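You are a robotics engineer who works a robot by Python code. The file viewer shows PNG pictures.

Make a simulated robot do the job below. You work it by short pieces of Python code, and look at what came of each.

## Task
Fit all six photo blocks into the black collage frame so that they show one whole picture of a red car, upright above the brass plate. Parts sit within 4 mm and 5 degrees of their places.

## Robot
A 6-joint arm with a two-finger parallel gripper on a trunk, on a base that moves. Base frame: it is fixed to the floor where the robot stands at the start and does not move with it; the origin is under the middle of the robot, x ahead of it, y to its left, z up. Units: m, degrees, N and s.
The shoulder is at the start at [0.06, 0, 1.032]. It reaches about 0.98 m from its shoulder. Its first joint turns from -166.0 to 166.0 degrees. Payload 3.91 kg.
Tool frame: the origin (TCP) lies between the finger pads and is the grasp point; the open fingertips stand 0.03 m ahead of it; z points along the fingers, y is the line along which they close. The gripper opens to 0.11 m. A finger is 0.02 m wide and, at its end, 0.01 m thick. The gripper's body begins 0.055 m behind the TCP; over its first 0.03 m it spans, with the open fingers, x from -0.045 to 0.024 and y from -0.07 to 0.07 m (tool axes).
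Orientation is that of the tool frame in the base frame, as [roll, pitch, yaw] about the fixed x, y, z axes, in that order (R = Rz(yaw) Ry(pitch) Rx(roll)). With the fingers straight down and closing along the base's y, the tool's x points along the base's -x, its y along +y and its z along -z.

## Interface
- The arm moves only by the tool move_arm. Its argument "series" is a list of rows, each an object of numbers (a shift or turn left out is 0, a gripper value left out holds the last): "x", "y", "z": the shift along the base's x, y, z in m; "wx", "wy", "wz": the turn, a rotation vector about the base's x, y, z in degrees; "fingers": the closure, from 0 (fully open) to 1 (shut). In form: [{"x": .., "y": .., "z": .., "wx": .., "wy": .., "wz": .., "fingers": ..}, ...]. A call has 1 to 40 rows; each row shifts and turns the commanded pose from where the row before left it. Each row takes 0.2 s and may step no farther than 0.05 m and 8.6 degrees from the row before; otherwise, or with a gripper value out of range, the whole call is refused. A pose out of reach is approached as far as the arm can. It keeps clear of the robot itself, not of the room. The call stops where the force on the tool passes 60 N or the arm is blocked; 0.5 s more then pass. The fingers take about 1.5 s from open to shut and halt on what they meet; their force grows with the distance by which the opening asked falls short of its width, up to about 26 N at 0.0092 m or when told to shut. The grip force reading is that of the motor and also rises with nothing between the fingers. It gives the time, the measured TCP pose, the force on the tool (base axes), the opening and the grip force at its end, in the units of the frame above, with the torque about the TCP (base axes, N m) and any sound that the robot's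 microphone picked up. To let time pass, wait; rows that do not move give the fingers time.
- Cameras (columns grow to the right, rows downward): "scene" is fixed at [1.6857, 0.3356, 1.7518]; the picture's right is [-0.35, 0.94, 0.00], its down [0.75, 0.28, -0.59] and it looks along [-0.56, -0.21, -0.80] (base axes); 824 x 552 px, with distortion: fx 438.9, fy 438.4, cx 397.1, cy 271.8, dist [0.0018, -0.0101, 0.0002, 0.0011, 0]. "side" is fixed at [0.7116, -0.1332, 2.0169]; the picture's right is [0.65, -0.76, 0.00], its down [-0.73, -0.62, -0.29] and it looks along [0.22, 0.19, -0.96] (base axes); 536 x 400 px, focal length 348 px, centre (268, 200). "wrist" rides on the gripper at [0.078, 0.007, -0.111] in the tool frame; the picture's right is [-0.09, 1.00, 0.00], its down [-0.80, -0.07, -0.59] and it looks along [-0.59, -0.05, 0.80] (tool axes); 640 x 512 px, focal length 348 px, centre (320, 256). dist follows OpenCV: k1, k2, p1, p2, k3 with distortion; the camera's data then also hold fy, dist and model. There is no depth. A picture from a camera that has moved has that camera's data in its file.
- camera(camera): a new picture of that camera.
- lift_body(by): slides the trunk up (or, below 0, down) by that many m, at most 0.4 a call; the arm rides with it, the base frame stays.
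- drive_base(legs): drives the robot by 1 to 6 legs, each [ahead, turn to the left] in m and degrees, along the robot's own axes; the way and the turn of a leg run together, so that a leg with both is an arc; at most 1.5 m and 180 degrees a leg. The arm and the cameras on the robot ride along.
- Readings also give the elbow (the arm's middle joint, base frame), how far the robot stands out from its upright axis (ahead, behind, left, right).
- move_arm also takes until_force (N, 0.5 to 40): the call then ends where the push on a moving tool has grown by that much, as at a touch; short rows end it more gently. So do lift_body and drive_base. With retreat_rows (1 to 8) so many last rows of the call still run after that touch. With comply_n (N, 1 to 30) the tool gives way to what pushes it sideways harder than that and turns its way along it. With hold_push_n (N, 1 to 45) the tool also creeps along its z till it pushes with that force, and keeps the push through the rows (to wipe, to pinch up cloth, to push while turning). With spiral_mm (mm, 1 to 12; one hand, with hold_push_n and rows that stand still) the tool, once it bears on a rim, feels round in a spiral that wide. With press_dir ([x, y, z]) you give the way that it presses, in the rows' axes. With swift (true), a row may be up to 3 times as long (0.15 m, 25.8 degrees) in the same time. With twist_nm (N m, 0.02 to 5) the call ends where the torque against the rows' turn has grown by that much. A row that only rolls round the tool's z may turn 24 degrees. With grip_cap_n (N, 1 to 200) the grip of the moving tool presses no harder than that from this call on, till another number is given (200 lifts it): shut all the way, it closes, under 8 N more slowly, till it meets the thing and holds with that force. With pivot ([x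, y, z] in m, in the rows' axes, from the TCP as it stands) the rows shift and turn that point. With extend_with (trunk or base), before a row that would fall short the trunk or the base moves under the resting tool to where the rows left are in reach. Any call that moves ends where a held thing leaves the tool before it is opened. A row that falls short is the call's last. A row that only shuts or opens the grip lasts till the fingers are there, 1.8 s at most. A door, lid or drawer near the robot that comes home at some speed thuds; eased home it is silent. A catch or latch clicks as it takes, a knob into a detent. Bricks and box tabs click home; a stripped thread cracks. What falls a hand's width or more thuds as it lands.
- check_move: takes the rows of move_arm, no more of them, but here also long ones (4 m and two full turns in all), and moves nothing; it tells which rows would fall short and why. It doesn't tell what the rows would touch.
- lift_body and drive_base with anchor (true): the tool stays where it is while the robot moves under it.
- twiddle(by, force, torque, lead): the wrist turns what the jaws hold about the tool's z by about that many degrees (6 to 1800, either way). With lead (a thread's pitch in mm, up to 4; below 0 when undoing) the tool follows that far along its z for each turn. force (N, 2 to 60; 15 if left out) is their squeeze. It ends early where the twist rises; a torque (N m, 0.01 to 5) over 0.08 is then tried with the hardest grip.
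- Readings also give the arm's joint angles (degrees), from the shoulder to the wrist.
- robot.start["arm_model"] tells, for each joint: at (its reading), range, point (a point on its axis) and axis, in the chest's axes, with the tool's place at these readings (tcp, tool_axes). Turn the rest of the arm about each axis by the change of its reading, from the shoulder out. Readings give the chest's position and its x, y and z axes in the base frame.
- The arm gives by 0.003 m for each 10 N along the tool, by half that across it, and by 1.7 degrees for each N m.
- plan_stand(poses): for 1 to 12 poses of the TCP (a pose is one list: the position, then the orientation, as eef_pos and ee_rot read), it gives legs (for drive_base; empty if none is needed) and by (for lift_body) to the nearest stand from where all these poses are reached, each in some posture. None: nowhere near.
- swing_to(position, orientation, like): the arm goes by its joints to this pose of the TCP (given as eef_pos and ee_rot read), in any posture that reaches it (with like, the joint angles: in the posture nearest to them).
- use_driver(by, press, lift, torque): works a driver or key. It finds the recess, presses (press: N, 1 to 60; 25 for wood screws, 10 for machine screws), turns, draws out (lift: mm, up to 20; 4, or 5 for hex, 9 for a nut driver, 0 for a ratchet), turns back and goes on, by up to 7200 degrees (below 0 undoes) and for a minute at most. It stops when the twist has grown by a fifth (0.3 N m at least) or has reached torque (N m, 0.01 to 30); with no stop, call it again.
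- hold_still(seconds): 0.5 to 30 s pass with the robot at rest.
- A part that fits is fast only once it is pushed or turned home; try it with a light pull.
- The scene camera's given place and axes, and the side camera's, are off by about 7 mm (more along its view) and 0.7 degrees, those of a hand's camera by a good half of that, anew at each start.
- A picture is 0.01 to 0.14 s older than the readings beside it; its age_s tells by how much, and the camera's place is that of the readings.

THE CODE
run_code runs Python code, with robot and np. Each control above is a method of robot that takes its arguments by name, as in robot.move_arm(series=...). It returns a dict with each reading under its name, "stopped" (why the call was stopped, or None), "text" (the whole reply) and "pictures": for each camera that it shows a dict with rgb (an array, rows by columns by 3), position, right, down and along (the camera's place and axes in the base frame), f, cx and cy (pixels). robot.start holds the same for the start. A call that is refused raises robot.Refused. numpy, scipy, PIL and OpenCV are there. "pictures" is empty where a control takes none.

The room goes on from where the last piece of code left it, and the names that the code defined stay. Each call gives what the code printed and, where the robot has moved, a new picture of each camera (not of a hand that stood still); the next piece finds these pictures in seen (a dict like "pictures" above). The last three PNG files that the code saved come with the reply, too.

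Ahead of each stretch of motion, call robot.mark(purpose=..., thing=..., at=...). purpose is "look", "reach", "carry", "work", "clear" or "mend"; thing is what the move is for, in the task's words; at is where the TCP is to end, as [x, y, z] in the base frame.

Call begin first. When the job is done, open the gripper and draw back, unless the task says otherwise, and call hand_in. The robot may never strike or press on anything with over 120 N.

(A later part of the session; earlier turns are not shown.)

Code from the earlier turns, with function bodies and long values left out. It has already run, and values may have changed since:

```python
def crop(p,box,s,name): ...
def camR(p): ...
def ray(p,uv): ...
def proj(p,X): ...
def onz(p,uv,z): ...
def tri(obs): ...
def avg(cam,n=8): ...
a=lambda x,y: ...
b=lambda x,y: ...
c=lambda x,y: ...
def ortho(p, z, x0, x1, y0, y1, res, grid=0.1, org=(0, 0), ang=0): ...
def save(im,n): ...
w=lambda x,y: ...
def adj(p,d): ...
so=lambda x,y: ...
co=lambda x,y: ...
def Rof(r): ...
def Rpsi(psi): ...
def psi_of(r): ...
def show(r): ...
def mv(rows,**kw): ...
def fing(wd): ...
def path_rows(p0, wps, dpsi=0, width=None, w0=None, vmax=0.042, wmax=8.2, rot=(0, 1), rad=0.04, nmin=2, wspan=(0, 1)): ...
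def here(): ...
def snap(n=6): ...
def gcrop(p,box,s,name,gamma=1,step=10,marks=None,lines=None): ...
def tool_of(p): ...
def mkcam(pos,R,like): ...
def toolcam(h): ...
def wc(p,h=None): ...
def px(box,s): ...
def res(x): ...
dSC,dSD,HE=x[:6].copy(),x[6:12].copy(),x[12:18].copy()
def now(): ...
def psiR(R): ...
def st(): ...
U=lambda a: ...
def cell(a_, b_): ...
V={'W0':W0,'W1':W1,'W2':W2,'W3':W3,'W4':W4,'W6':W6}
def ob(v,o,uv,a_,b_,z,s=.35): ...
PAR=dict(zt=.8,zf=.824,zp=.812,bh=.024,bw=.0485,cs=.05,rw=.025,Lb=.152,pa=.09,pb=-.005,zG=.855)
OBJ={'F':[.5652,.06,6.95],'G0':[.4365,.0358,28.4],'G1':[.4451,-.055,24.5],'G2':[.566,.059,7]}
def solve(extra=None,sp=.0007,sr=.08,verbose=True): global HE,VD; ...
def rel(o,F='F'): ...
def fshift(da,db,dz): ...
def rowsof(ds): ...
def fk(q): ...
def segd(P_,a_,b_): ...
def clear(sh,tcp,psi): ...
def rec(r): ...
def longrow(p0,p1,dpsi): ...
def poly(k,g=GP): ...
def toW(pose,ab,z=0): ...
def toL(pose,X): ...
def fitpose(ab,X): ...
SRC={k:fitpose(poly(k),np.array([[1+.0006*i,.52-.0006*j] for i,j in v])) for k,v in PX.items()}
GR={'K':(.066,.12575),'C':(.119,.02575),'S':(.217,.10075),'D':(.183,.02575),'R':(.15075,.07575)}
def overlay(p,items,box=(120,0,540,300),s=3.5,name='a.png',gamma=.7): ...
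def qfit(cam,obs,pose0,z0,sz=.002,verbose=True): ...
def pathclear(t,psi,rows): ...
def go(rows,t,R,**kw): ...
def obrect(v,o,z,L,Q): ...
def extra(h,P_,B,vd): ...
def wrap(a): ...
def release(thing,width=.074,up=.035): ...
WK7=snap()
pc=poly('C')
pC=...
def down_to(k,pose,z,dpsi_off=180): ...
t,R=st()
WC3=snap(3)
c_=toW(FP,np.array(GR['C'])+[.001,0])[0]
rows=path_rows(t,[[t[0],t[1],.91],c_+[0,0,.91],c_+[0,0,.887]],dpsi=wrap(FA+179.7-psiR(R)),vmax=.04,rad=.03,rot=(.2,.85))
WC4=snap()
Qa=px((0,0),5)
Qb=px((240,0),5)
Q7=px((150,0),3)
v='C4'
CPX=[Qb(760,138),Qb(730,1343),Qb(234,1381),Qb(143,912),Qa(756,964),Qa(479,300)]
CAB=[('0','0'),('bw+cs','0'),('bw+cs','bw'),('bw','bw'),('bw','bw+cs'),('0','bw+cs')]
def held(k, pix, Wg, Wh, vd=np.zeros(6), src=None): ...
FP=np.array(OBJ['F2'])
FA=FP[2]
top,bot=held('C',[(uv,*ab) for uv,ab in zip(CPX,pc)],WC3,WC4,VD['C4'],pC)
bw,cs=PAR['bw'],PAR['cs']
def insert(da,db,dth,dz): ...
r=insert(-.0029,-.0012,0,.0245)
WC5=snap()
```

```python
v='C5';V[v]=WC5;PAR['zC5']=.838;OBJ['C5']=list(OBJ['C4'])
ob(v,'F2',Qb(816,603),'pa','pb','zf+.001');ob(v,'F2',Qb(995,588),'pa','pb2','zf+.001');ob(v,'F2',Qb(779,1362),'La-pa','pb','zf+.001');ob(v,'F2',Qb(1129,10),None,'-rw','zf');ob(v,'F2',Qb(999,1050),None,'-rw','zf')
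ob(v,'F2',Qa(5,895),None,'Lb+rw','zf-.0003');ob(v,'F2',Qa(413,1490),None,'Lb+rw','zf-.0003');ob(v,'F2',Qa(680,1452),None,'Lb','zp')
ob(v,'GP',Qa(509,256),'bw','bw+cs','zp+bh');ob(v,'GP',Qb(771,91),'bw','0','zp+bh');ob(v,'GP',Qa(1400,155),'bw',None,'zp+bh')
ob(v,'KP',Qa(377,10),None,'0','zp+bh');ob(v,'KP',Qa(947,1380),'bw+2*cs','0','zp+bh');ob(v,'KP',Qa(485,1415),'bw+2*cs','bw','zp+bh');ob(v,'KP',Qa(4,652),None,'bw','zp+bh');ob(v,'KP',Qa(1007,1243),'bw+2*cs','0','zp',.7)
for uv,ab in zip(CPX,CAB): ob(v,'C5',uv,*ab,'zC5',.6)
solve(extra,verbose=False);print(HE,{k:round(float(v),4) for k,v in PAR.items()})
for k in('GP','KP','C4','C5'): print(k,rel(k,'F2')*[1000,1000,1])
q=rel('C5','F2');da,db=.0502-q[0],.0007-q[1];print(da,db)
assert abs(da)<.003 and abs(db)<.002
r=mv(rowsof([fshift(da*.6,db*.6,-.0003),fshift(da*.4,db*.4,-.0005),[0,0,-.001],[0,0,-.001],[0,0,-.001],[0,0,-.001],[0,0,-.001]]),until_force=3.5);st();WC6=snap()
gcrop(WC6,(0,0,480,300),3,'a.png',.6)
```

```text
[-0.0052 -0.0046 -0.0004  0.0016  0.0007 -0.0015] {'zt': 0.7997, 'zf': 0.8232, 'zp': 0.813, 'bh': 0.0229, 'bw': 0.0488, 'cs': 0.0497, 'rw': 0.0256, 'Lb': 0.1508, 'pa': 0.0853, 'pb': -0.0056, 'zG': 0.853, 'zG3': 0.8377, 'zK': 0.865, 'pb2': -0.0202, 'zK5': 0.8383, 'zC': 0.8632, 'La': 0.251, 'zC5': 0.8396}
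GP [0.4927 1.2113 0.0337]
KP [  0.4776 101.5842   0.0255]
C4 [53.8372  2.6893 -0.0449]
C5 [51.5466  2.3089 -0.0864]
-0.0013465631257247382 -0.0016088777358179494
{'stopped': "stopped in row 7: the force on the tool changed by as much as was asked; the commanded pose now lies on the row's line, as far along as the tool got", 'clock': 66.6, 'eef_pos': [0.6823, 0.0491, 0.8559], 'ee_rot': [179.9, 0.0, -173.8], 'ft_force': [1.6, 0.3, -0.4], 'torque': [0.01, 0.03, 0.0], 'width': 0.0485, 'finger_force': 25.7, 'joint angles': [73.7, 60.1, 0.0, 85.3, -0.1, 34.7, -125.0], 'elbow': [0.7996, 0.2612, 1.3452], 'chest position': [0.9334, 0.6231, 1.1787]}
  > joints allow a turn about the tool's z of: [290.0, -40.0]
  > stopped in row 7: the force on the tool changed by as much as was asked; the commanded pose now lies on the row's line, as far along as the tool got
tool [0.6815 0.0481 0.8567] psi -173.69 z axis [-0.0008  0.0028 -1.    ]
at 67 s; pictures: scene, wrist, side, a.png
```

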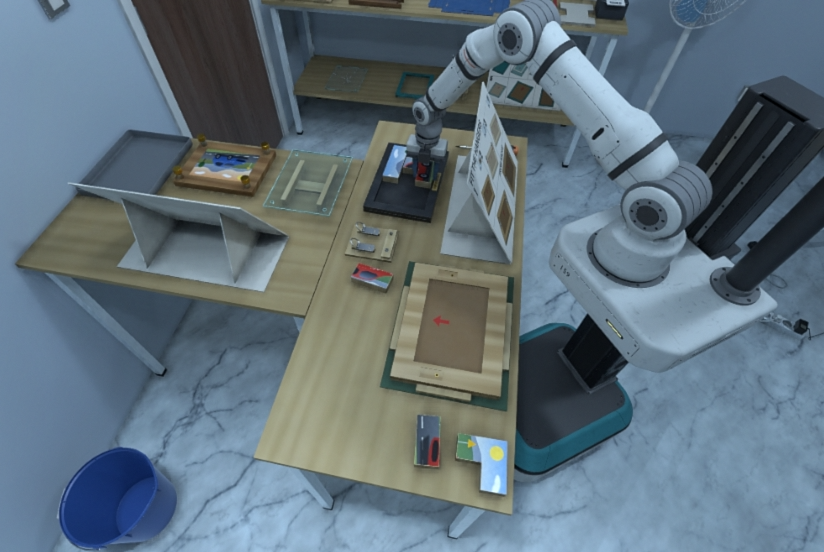

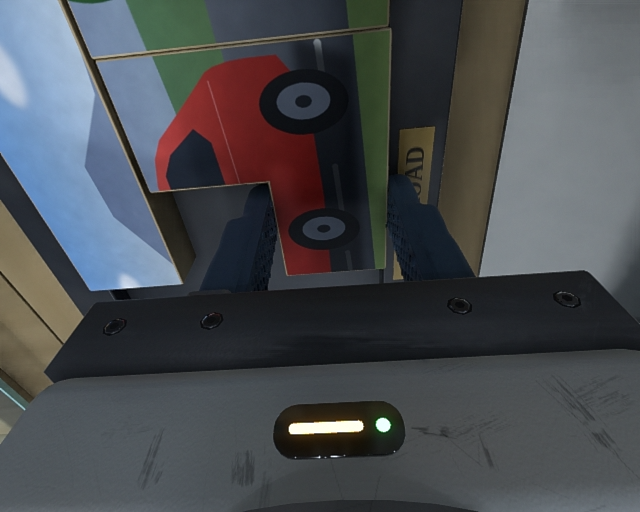

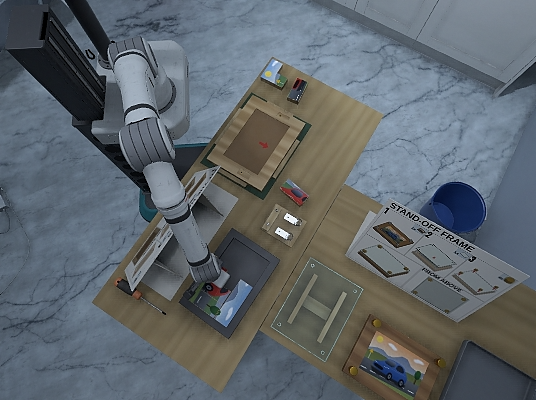

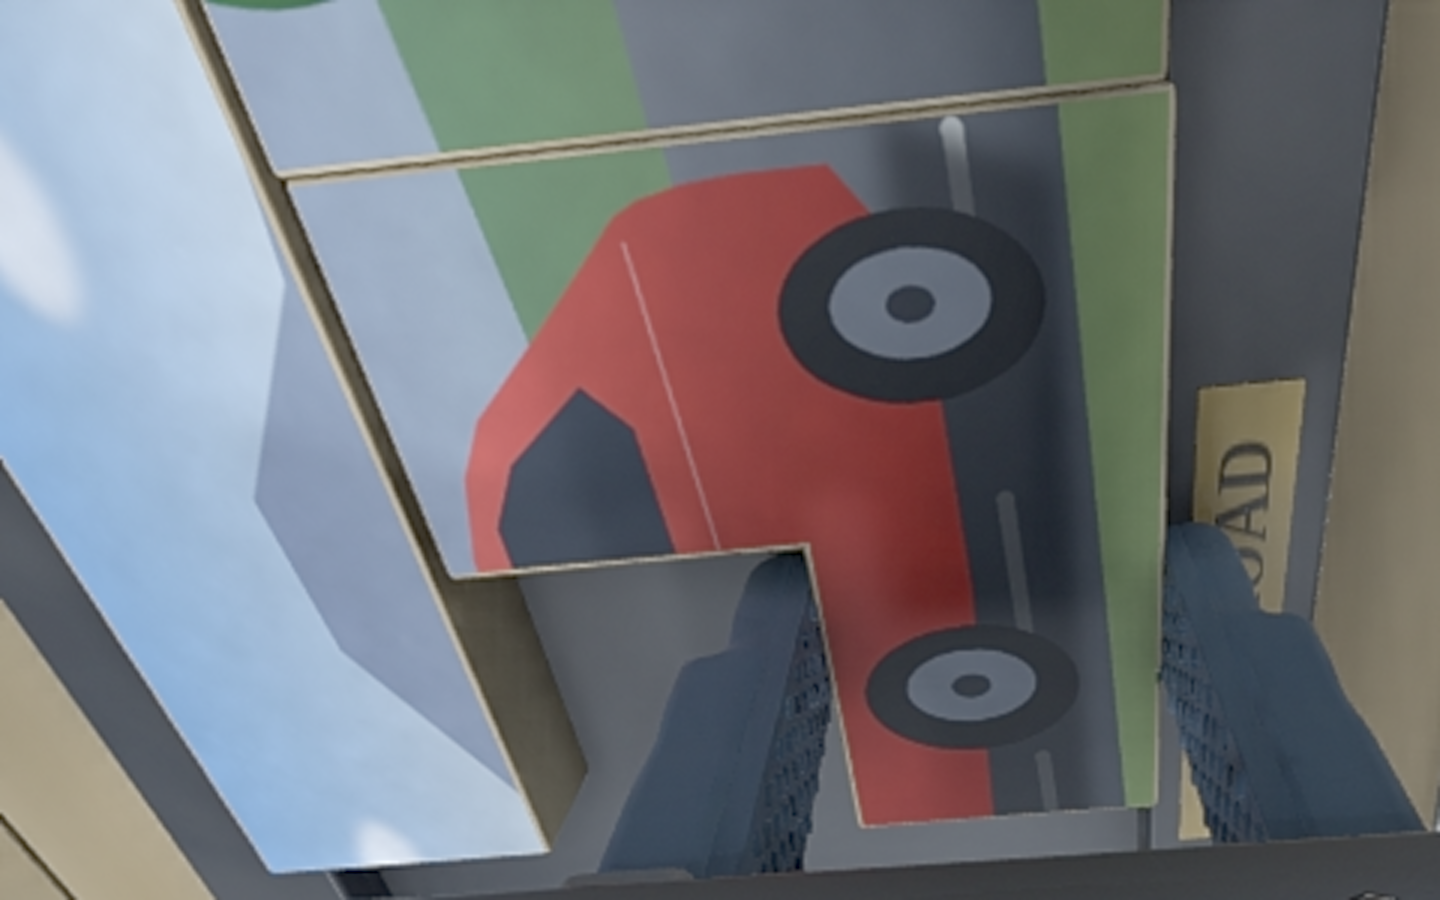

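```python
r=release('L-shaped photo block with the wheels');WC7=snap()
GR['S']=(.1850,.12575);OFF=np.array([-.004,.001,0])
g_=toW(SRC['S'],GR['S'])[0]+OFF
robot.mark(purpose='reach',thing='L-shaped photo block with the sun',at=[float(g_[0]),float(g_[1]),.844])
t,R=st()
rows=path_rows(t,[[1.06,.07,.92],g_+[-.03,-.03,.912],g_+[0,0,.885]],dpsi=wrap(SRC['S'][2]+180-psiR(R)),vmax=.047,rad=.1)
r=go(rows,t,R);st();WS1=snap()
ps=poly('S');pd=poly('D')
overlay(WS1,[(SRC['S']+OFF,ps,.8225),(SRC['D']+OFF,pd,.8225)],box=(0,0,420,300))
gcrop(WC7,(0,0,480,300),3,'b.png',.6)
```

```text
{'stopped': None, 'clock': 68.3, 'eef_pos': [0.6825, 0.0476, 0.8921], 'ee_rot': [-180.0, 0.0, -173.8], 'ft_force': [-0.8, 0.4, 0.6], 'torque': [0.01, 0.0, 0.03], 'width': 0.0742, 'finger_force': 0.2, 'joint angles': [73.7, 56.2, 0.0, 86.4, -0.1, 37.4, -125.0], 'elbow': [0.8034, 0.2718, 1.3676], 'chest position': [0.9332, 0.623, 1.1786]}
  > joints allow a turn about the tool's z of: [290.0, -40.0]
tool [0.6822 0.0479 0.8928] psi -173.58 z axis [-0.0034  0.0017 -1.    ]
rows 25 max reach 0.613 min clearances [0.0696 0.0693 0.0641 0.0554]
every row is in reach
{'stopped': None, 'clock': 73.7, 'eef_pos': [1.4399, 0.442, 0.8843], 'ee_rot': [179.8, 0.0, 11.2], 'ft_force': [0.1, 0.0, 0.5], 'torque': [-0.02, 0.0, -0.01], 'width': 0.0742, 'finger_force': 0.1, 'joint angles': [-28.3, 46.9, 0.0, 112.4, -0.2, 20.6, 152.5], 'elbow': [1.279, 0.4899, 1.4227], 'chest position': [0.9334, 0.6232, 1.1787]}
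  > joints allow a turn about the tool's z of: [20.0, -320.0]
tool [1.4405 0.4405 0.8854] psi 11.14 z axis [ 0.0009 -0.0035 -1.    ]
at 74 s; pictures: scene, wrist, side, a.png, b.png
```

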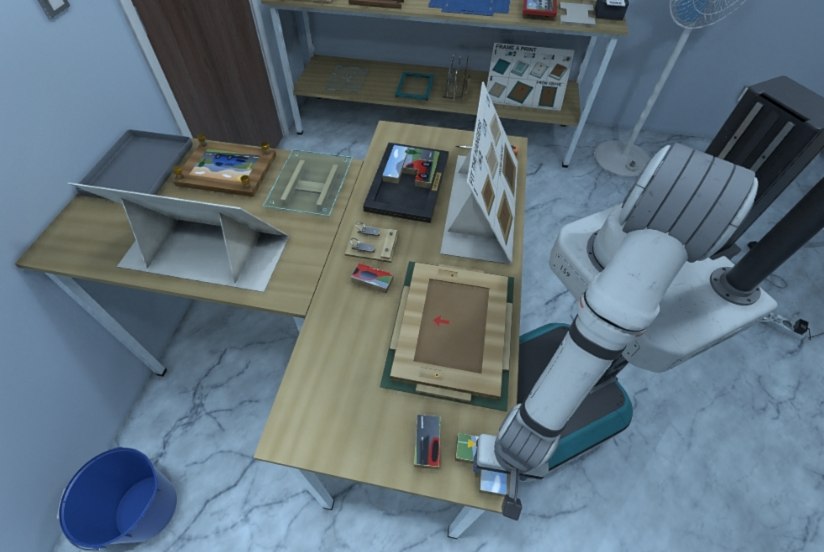

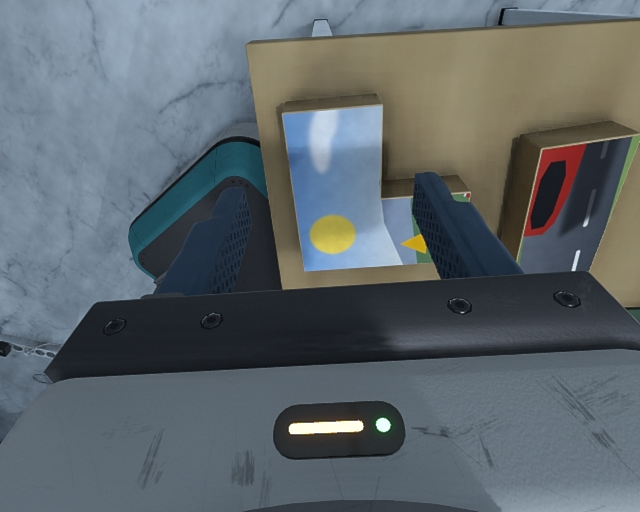

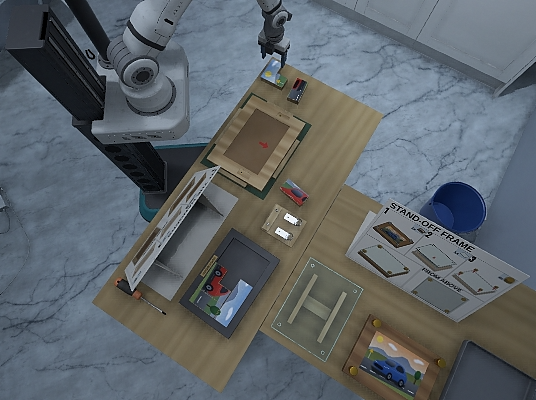

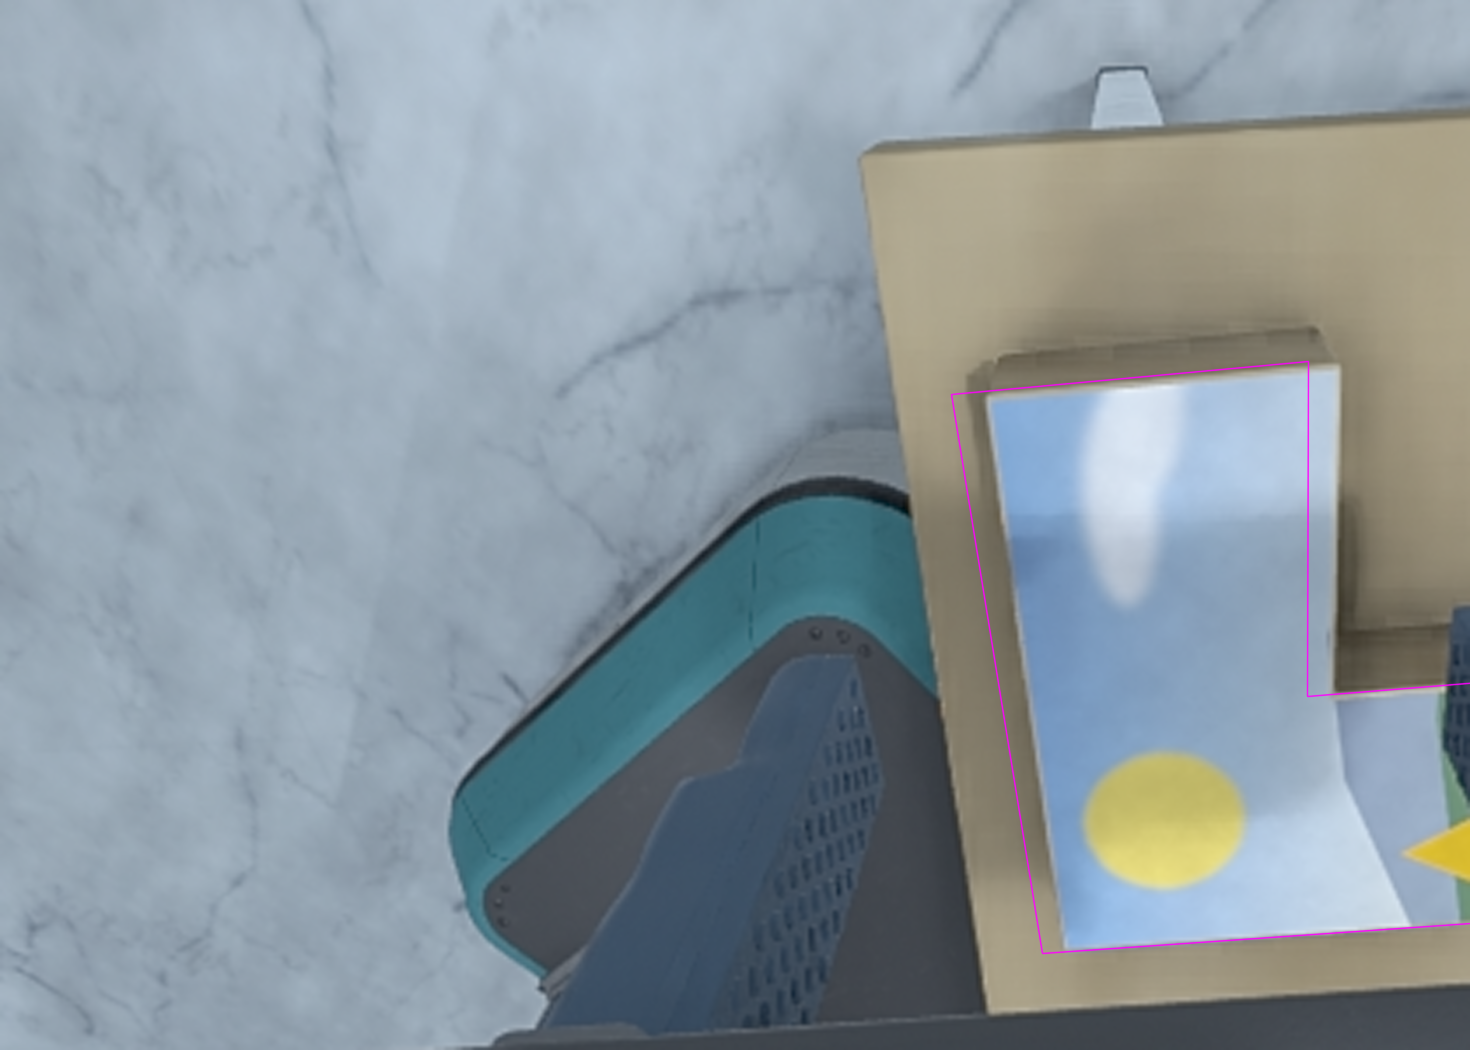

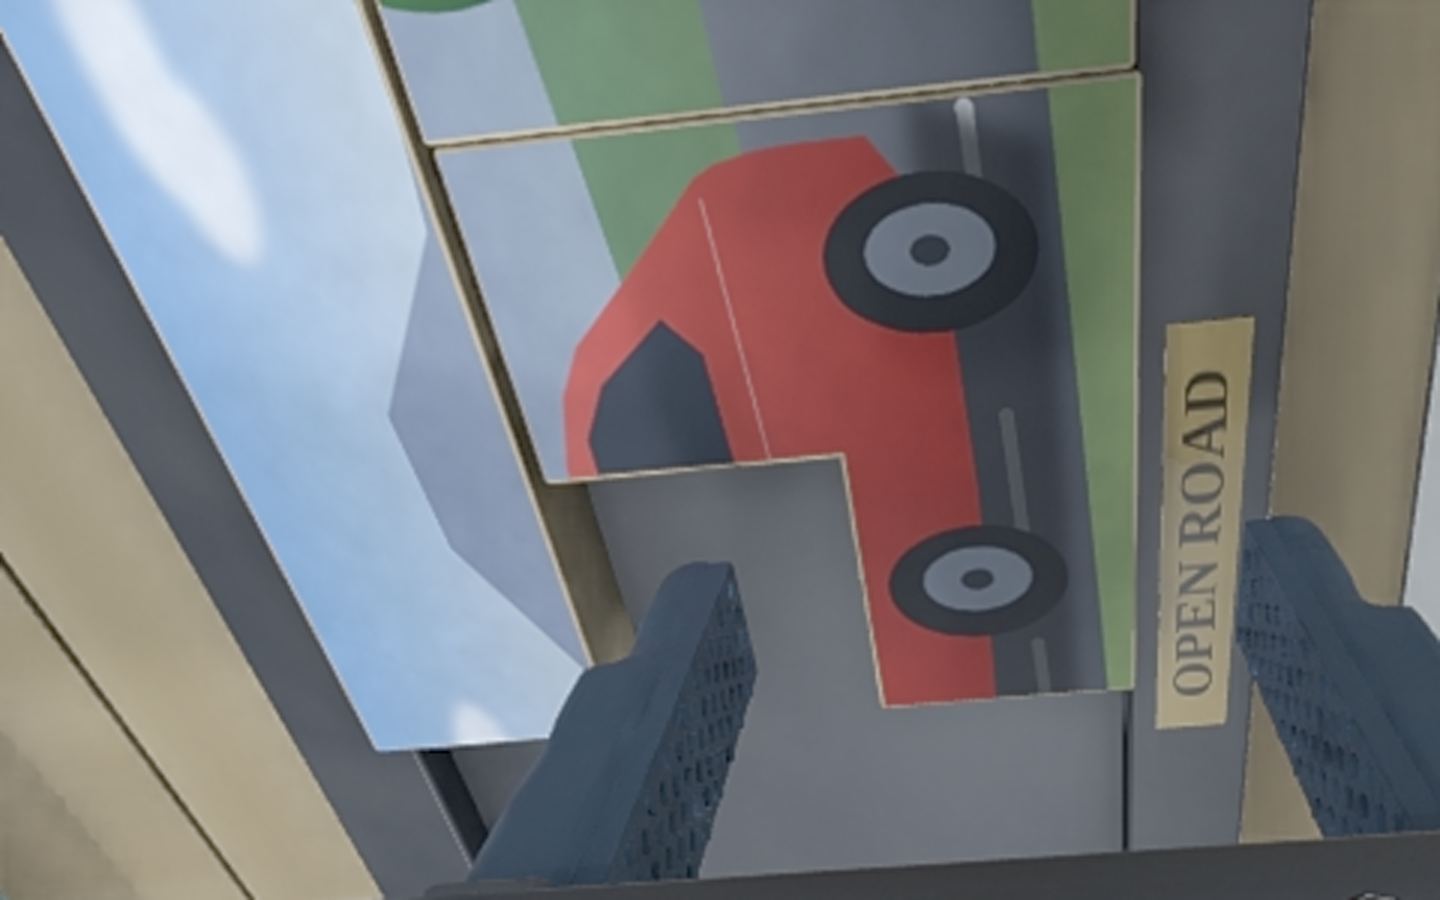

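```python
Q0=px((0,0),3.5)
pS,zS=qfit(wc(WS1),[(Q0(986,394),*ps[3]),(Q0(1341,363),*ps[4]),(Q0(1335,691),*ps[5]),(Q0(1064,949),*ps[2]),(Q0(1460,924),ps[2][0],None)],SRC['S'],.8225)
gcrop(WS1,(420,100,640,300),5,'b.png',.7)
r=down_to('S',pS,zS+.0222);WS2=snap()
overlay(WS2,[(pS,ps,zS)],box=(160,0,580,300))
```

```text
pose [   1.6441    0.3474 -169.1441] z 0.8211 res mm [ 0.2   0.08  0.19  0.01 -0.48 -0.25 -0.05  0.16  0.15]
tool [1.4405 0.4405 0.8854] psi 11.14 z axis [ 0.0009 -0.0035 -1.    ]
correction [-0.0017 -0.0045]
{'stopped': None, 'clock': 75.9, 'eef_pos': [1.4381, 0.4374, 0.8426], 'ee_rot': [179.8, 0.0, 10.6], 'ft_force': [-0.3, 0.1, -1.0], 'torque': [-0.02, 0.0, 0.0], 'width': 0.0742, 'finger_force': 0.1, 'joint angles': [-27.9, 52.6, 0.0, 110.6, -0.1, 16.7, 152.4], 'elbow': [1.2992, 0.4817, 1.3922], 'chest position': [0.9336, 0.6231, 1.1787]}
  > joints allow a turn about the tool's z of: [20.0, -320.0]
tool [1.4388 0.4373 0.8423] psi 10.66 z axis [ 0.0024 -0.0018 -1.    ]
at 76 s; pictures: scene, wrist, side, b.png, a.png
```

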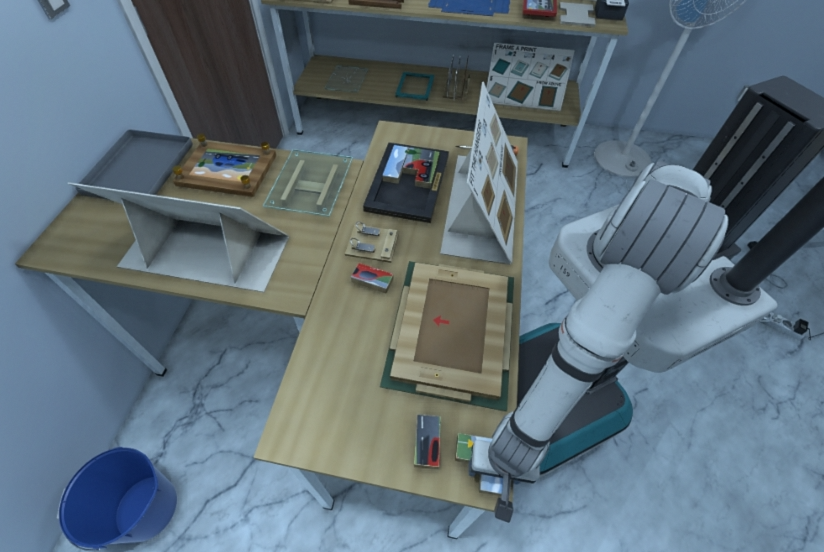

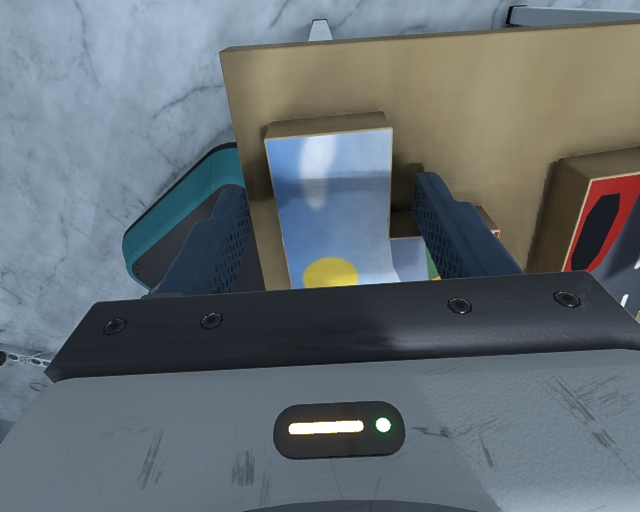

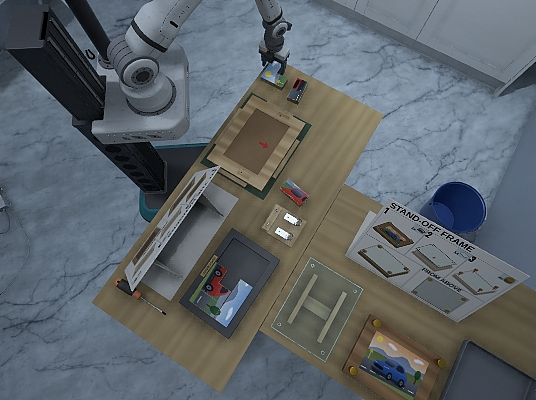

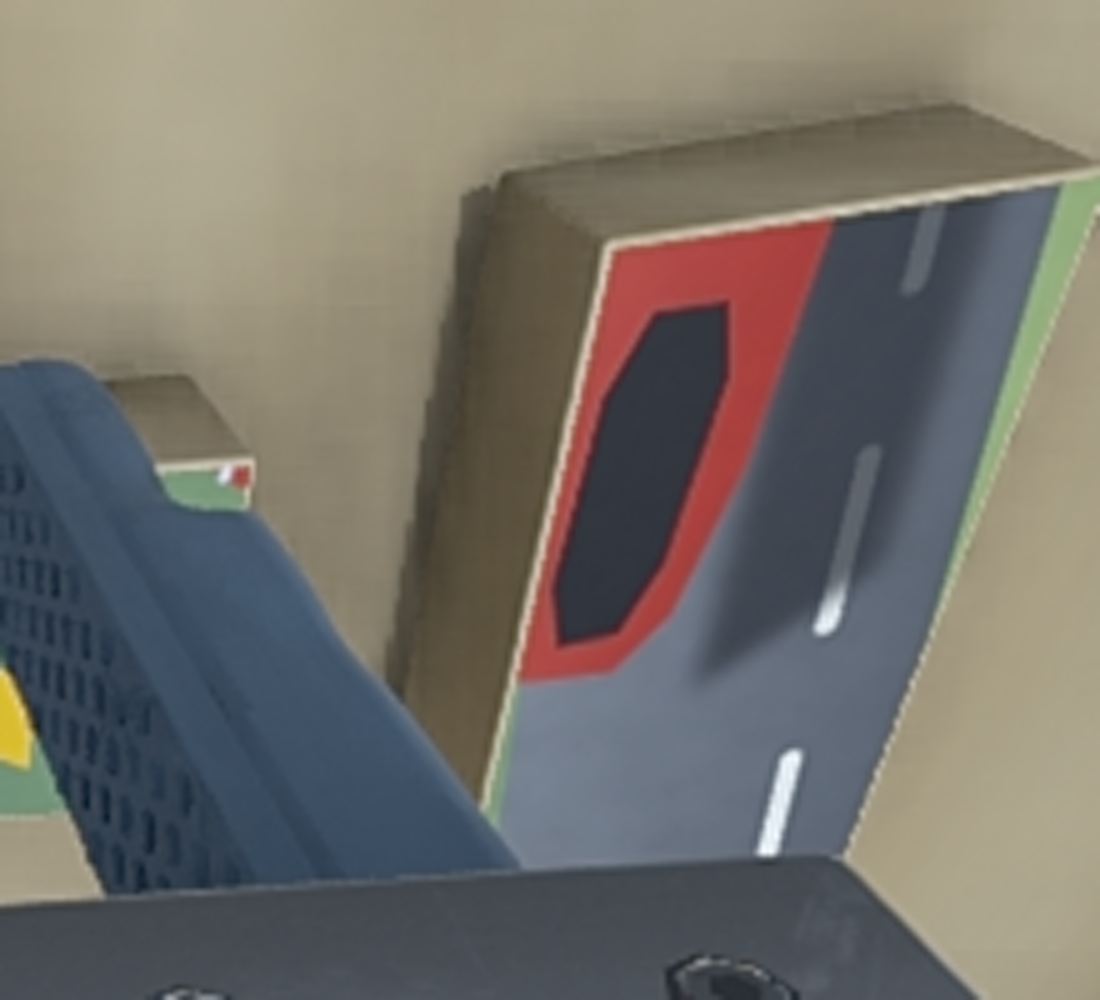

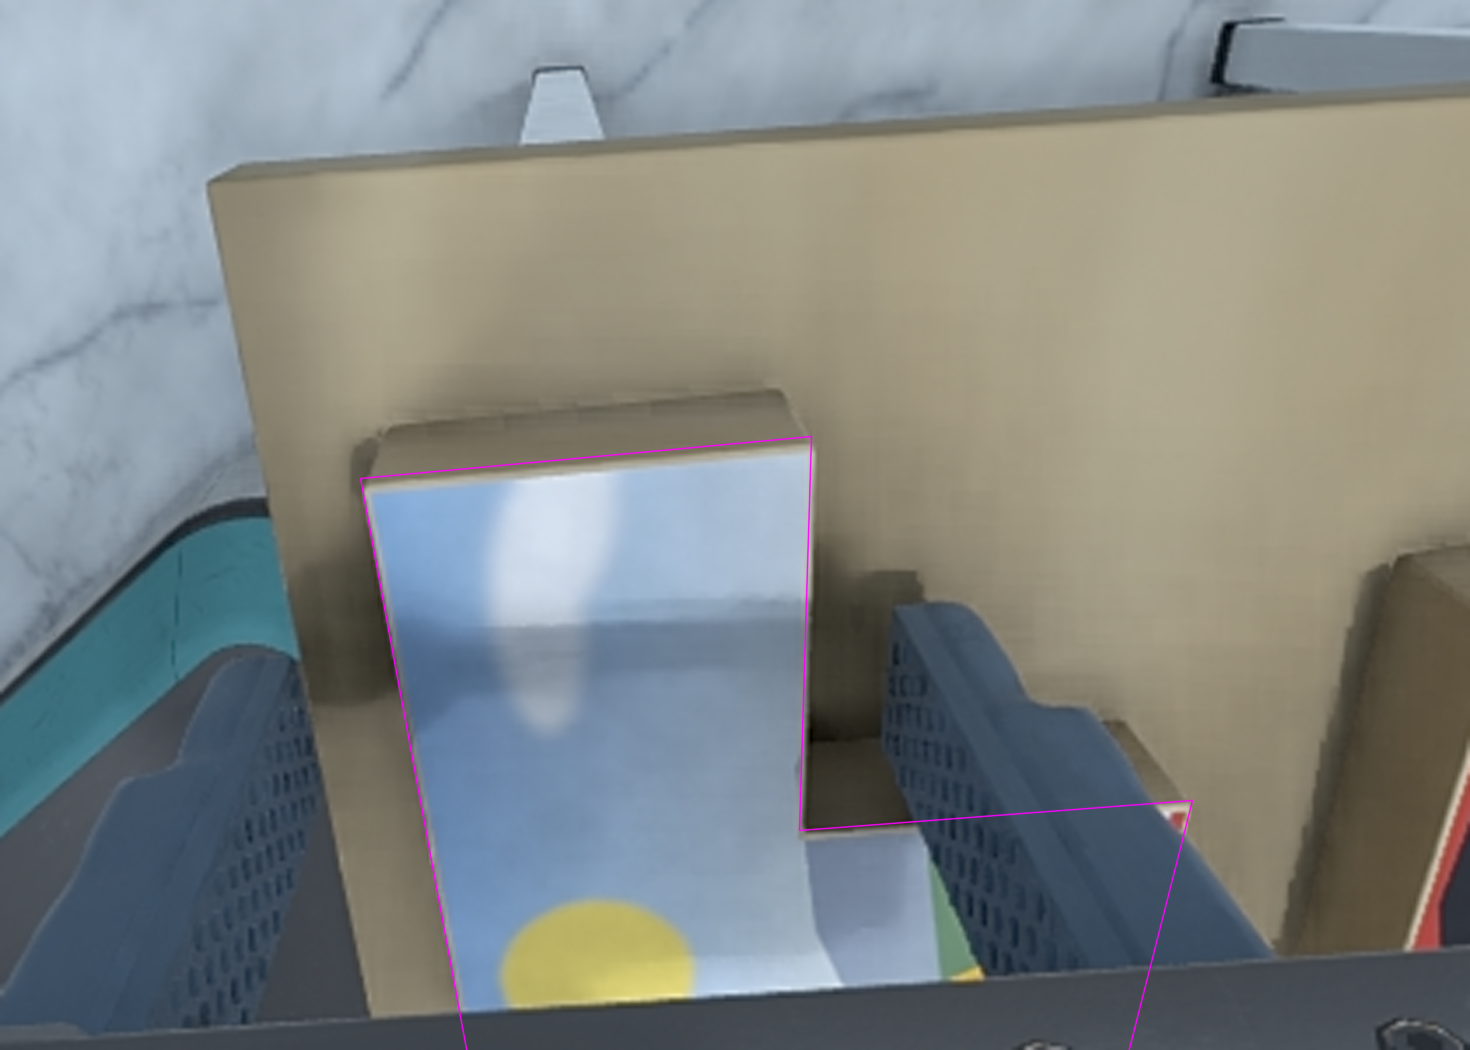

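```python
r=mv([{'fingers':.68}]);t,R=st();WS3=snap(3)
assert .045<r['width']<.051
FP=np.array(OBJ['F2']);FA=FP[2]
c_=toW(FP,np.array(GR['S'])+[-.0012,-.0017])[0]
robot.mark(purpose='carry',thing='L-shaped photo block with the sun',at=[float(c_[0]),float(c_[1]),.856])
rows=path_rows(t,[[t[0],t[1],.91],[1.05,.08,.915],c_+[0,0,.91],c_+[0,0,.886]],dpsi=FA+179.6-psiR(R),vmax=.042,rad=.03,rot=(.12,.9))
r=go(rows,t,R);st();WS4=snap()
gcrop(WS4,(170,0,450,300),5,'a.png',.6);gcrop(WS4,(360,0,640,300),5,'b.png',.6)
save(np.clip(np.abs(WS4['rgbf']-WS3['rgbf'])*3,0,255).astype(np.uint8),'c.png')
```

```text
{'stopped': None, 'clock': 76.9, 'eef_pos': [1.4382, 0.4374, 0.8424], 'ee_rot': [179.8, 0.0, 10.6], 'ft_force': [-0.1, -1.0, -0.2], 'torque': [-0.02, 0.01, -0.01], 'width': 0.0486, 'finger_force': 26.0, 'joint angles': [-27.9, 52.6, 0.0, 110.6, -0.2, 16.7, 152.5], 'elbow': [1.2992, 0.4817, 1.3922], 'chest position': [0.9335, 0.6231, 1.1787]}
  > mean force: [0.2, 0.18, 0.0]
  > joints allow a turn about the tool's z of: [20.0, -320.0]
tool [1.4388 0.4372 0.8421] psi 10.66 z axis [ 0.0024 -0.0021 -1.    ]
rows 32 max reach 0.663 min clearances [0.1225 0.1149 0.1124 0.0676]
every row is in reach
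{'stopped': None, 'clock': 83.7, 'eef_pos': [0.764, -0.042, 0.8846], 'ee_rot': [179.8, 0.0, -173.5], 'ft_force': [-0.2, -0.3, -1.0], 'torque': [-0.06, 0.01, -0.03], 'width': 0.0486, 'finger_force': 26.3, 'joint angles': [63.6, 62.6, 0.0, 73.1, -0.1, 44.5, -115.1], 'elbow': [0.8575, 0.2255, 1.3274], 'chest position': [0.9334, 0.6229, 1.1787]}
  > joints allow a turn about the tool's z of: [280.0, -50.0]
tool [ 0.7644 -0.042   0.8857] psi -173.51 z axis [-0.0011  0.0038 -1.    ]
at 84 s; pictures: scene, wrist, side, a.png, b.png, c.png
```

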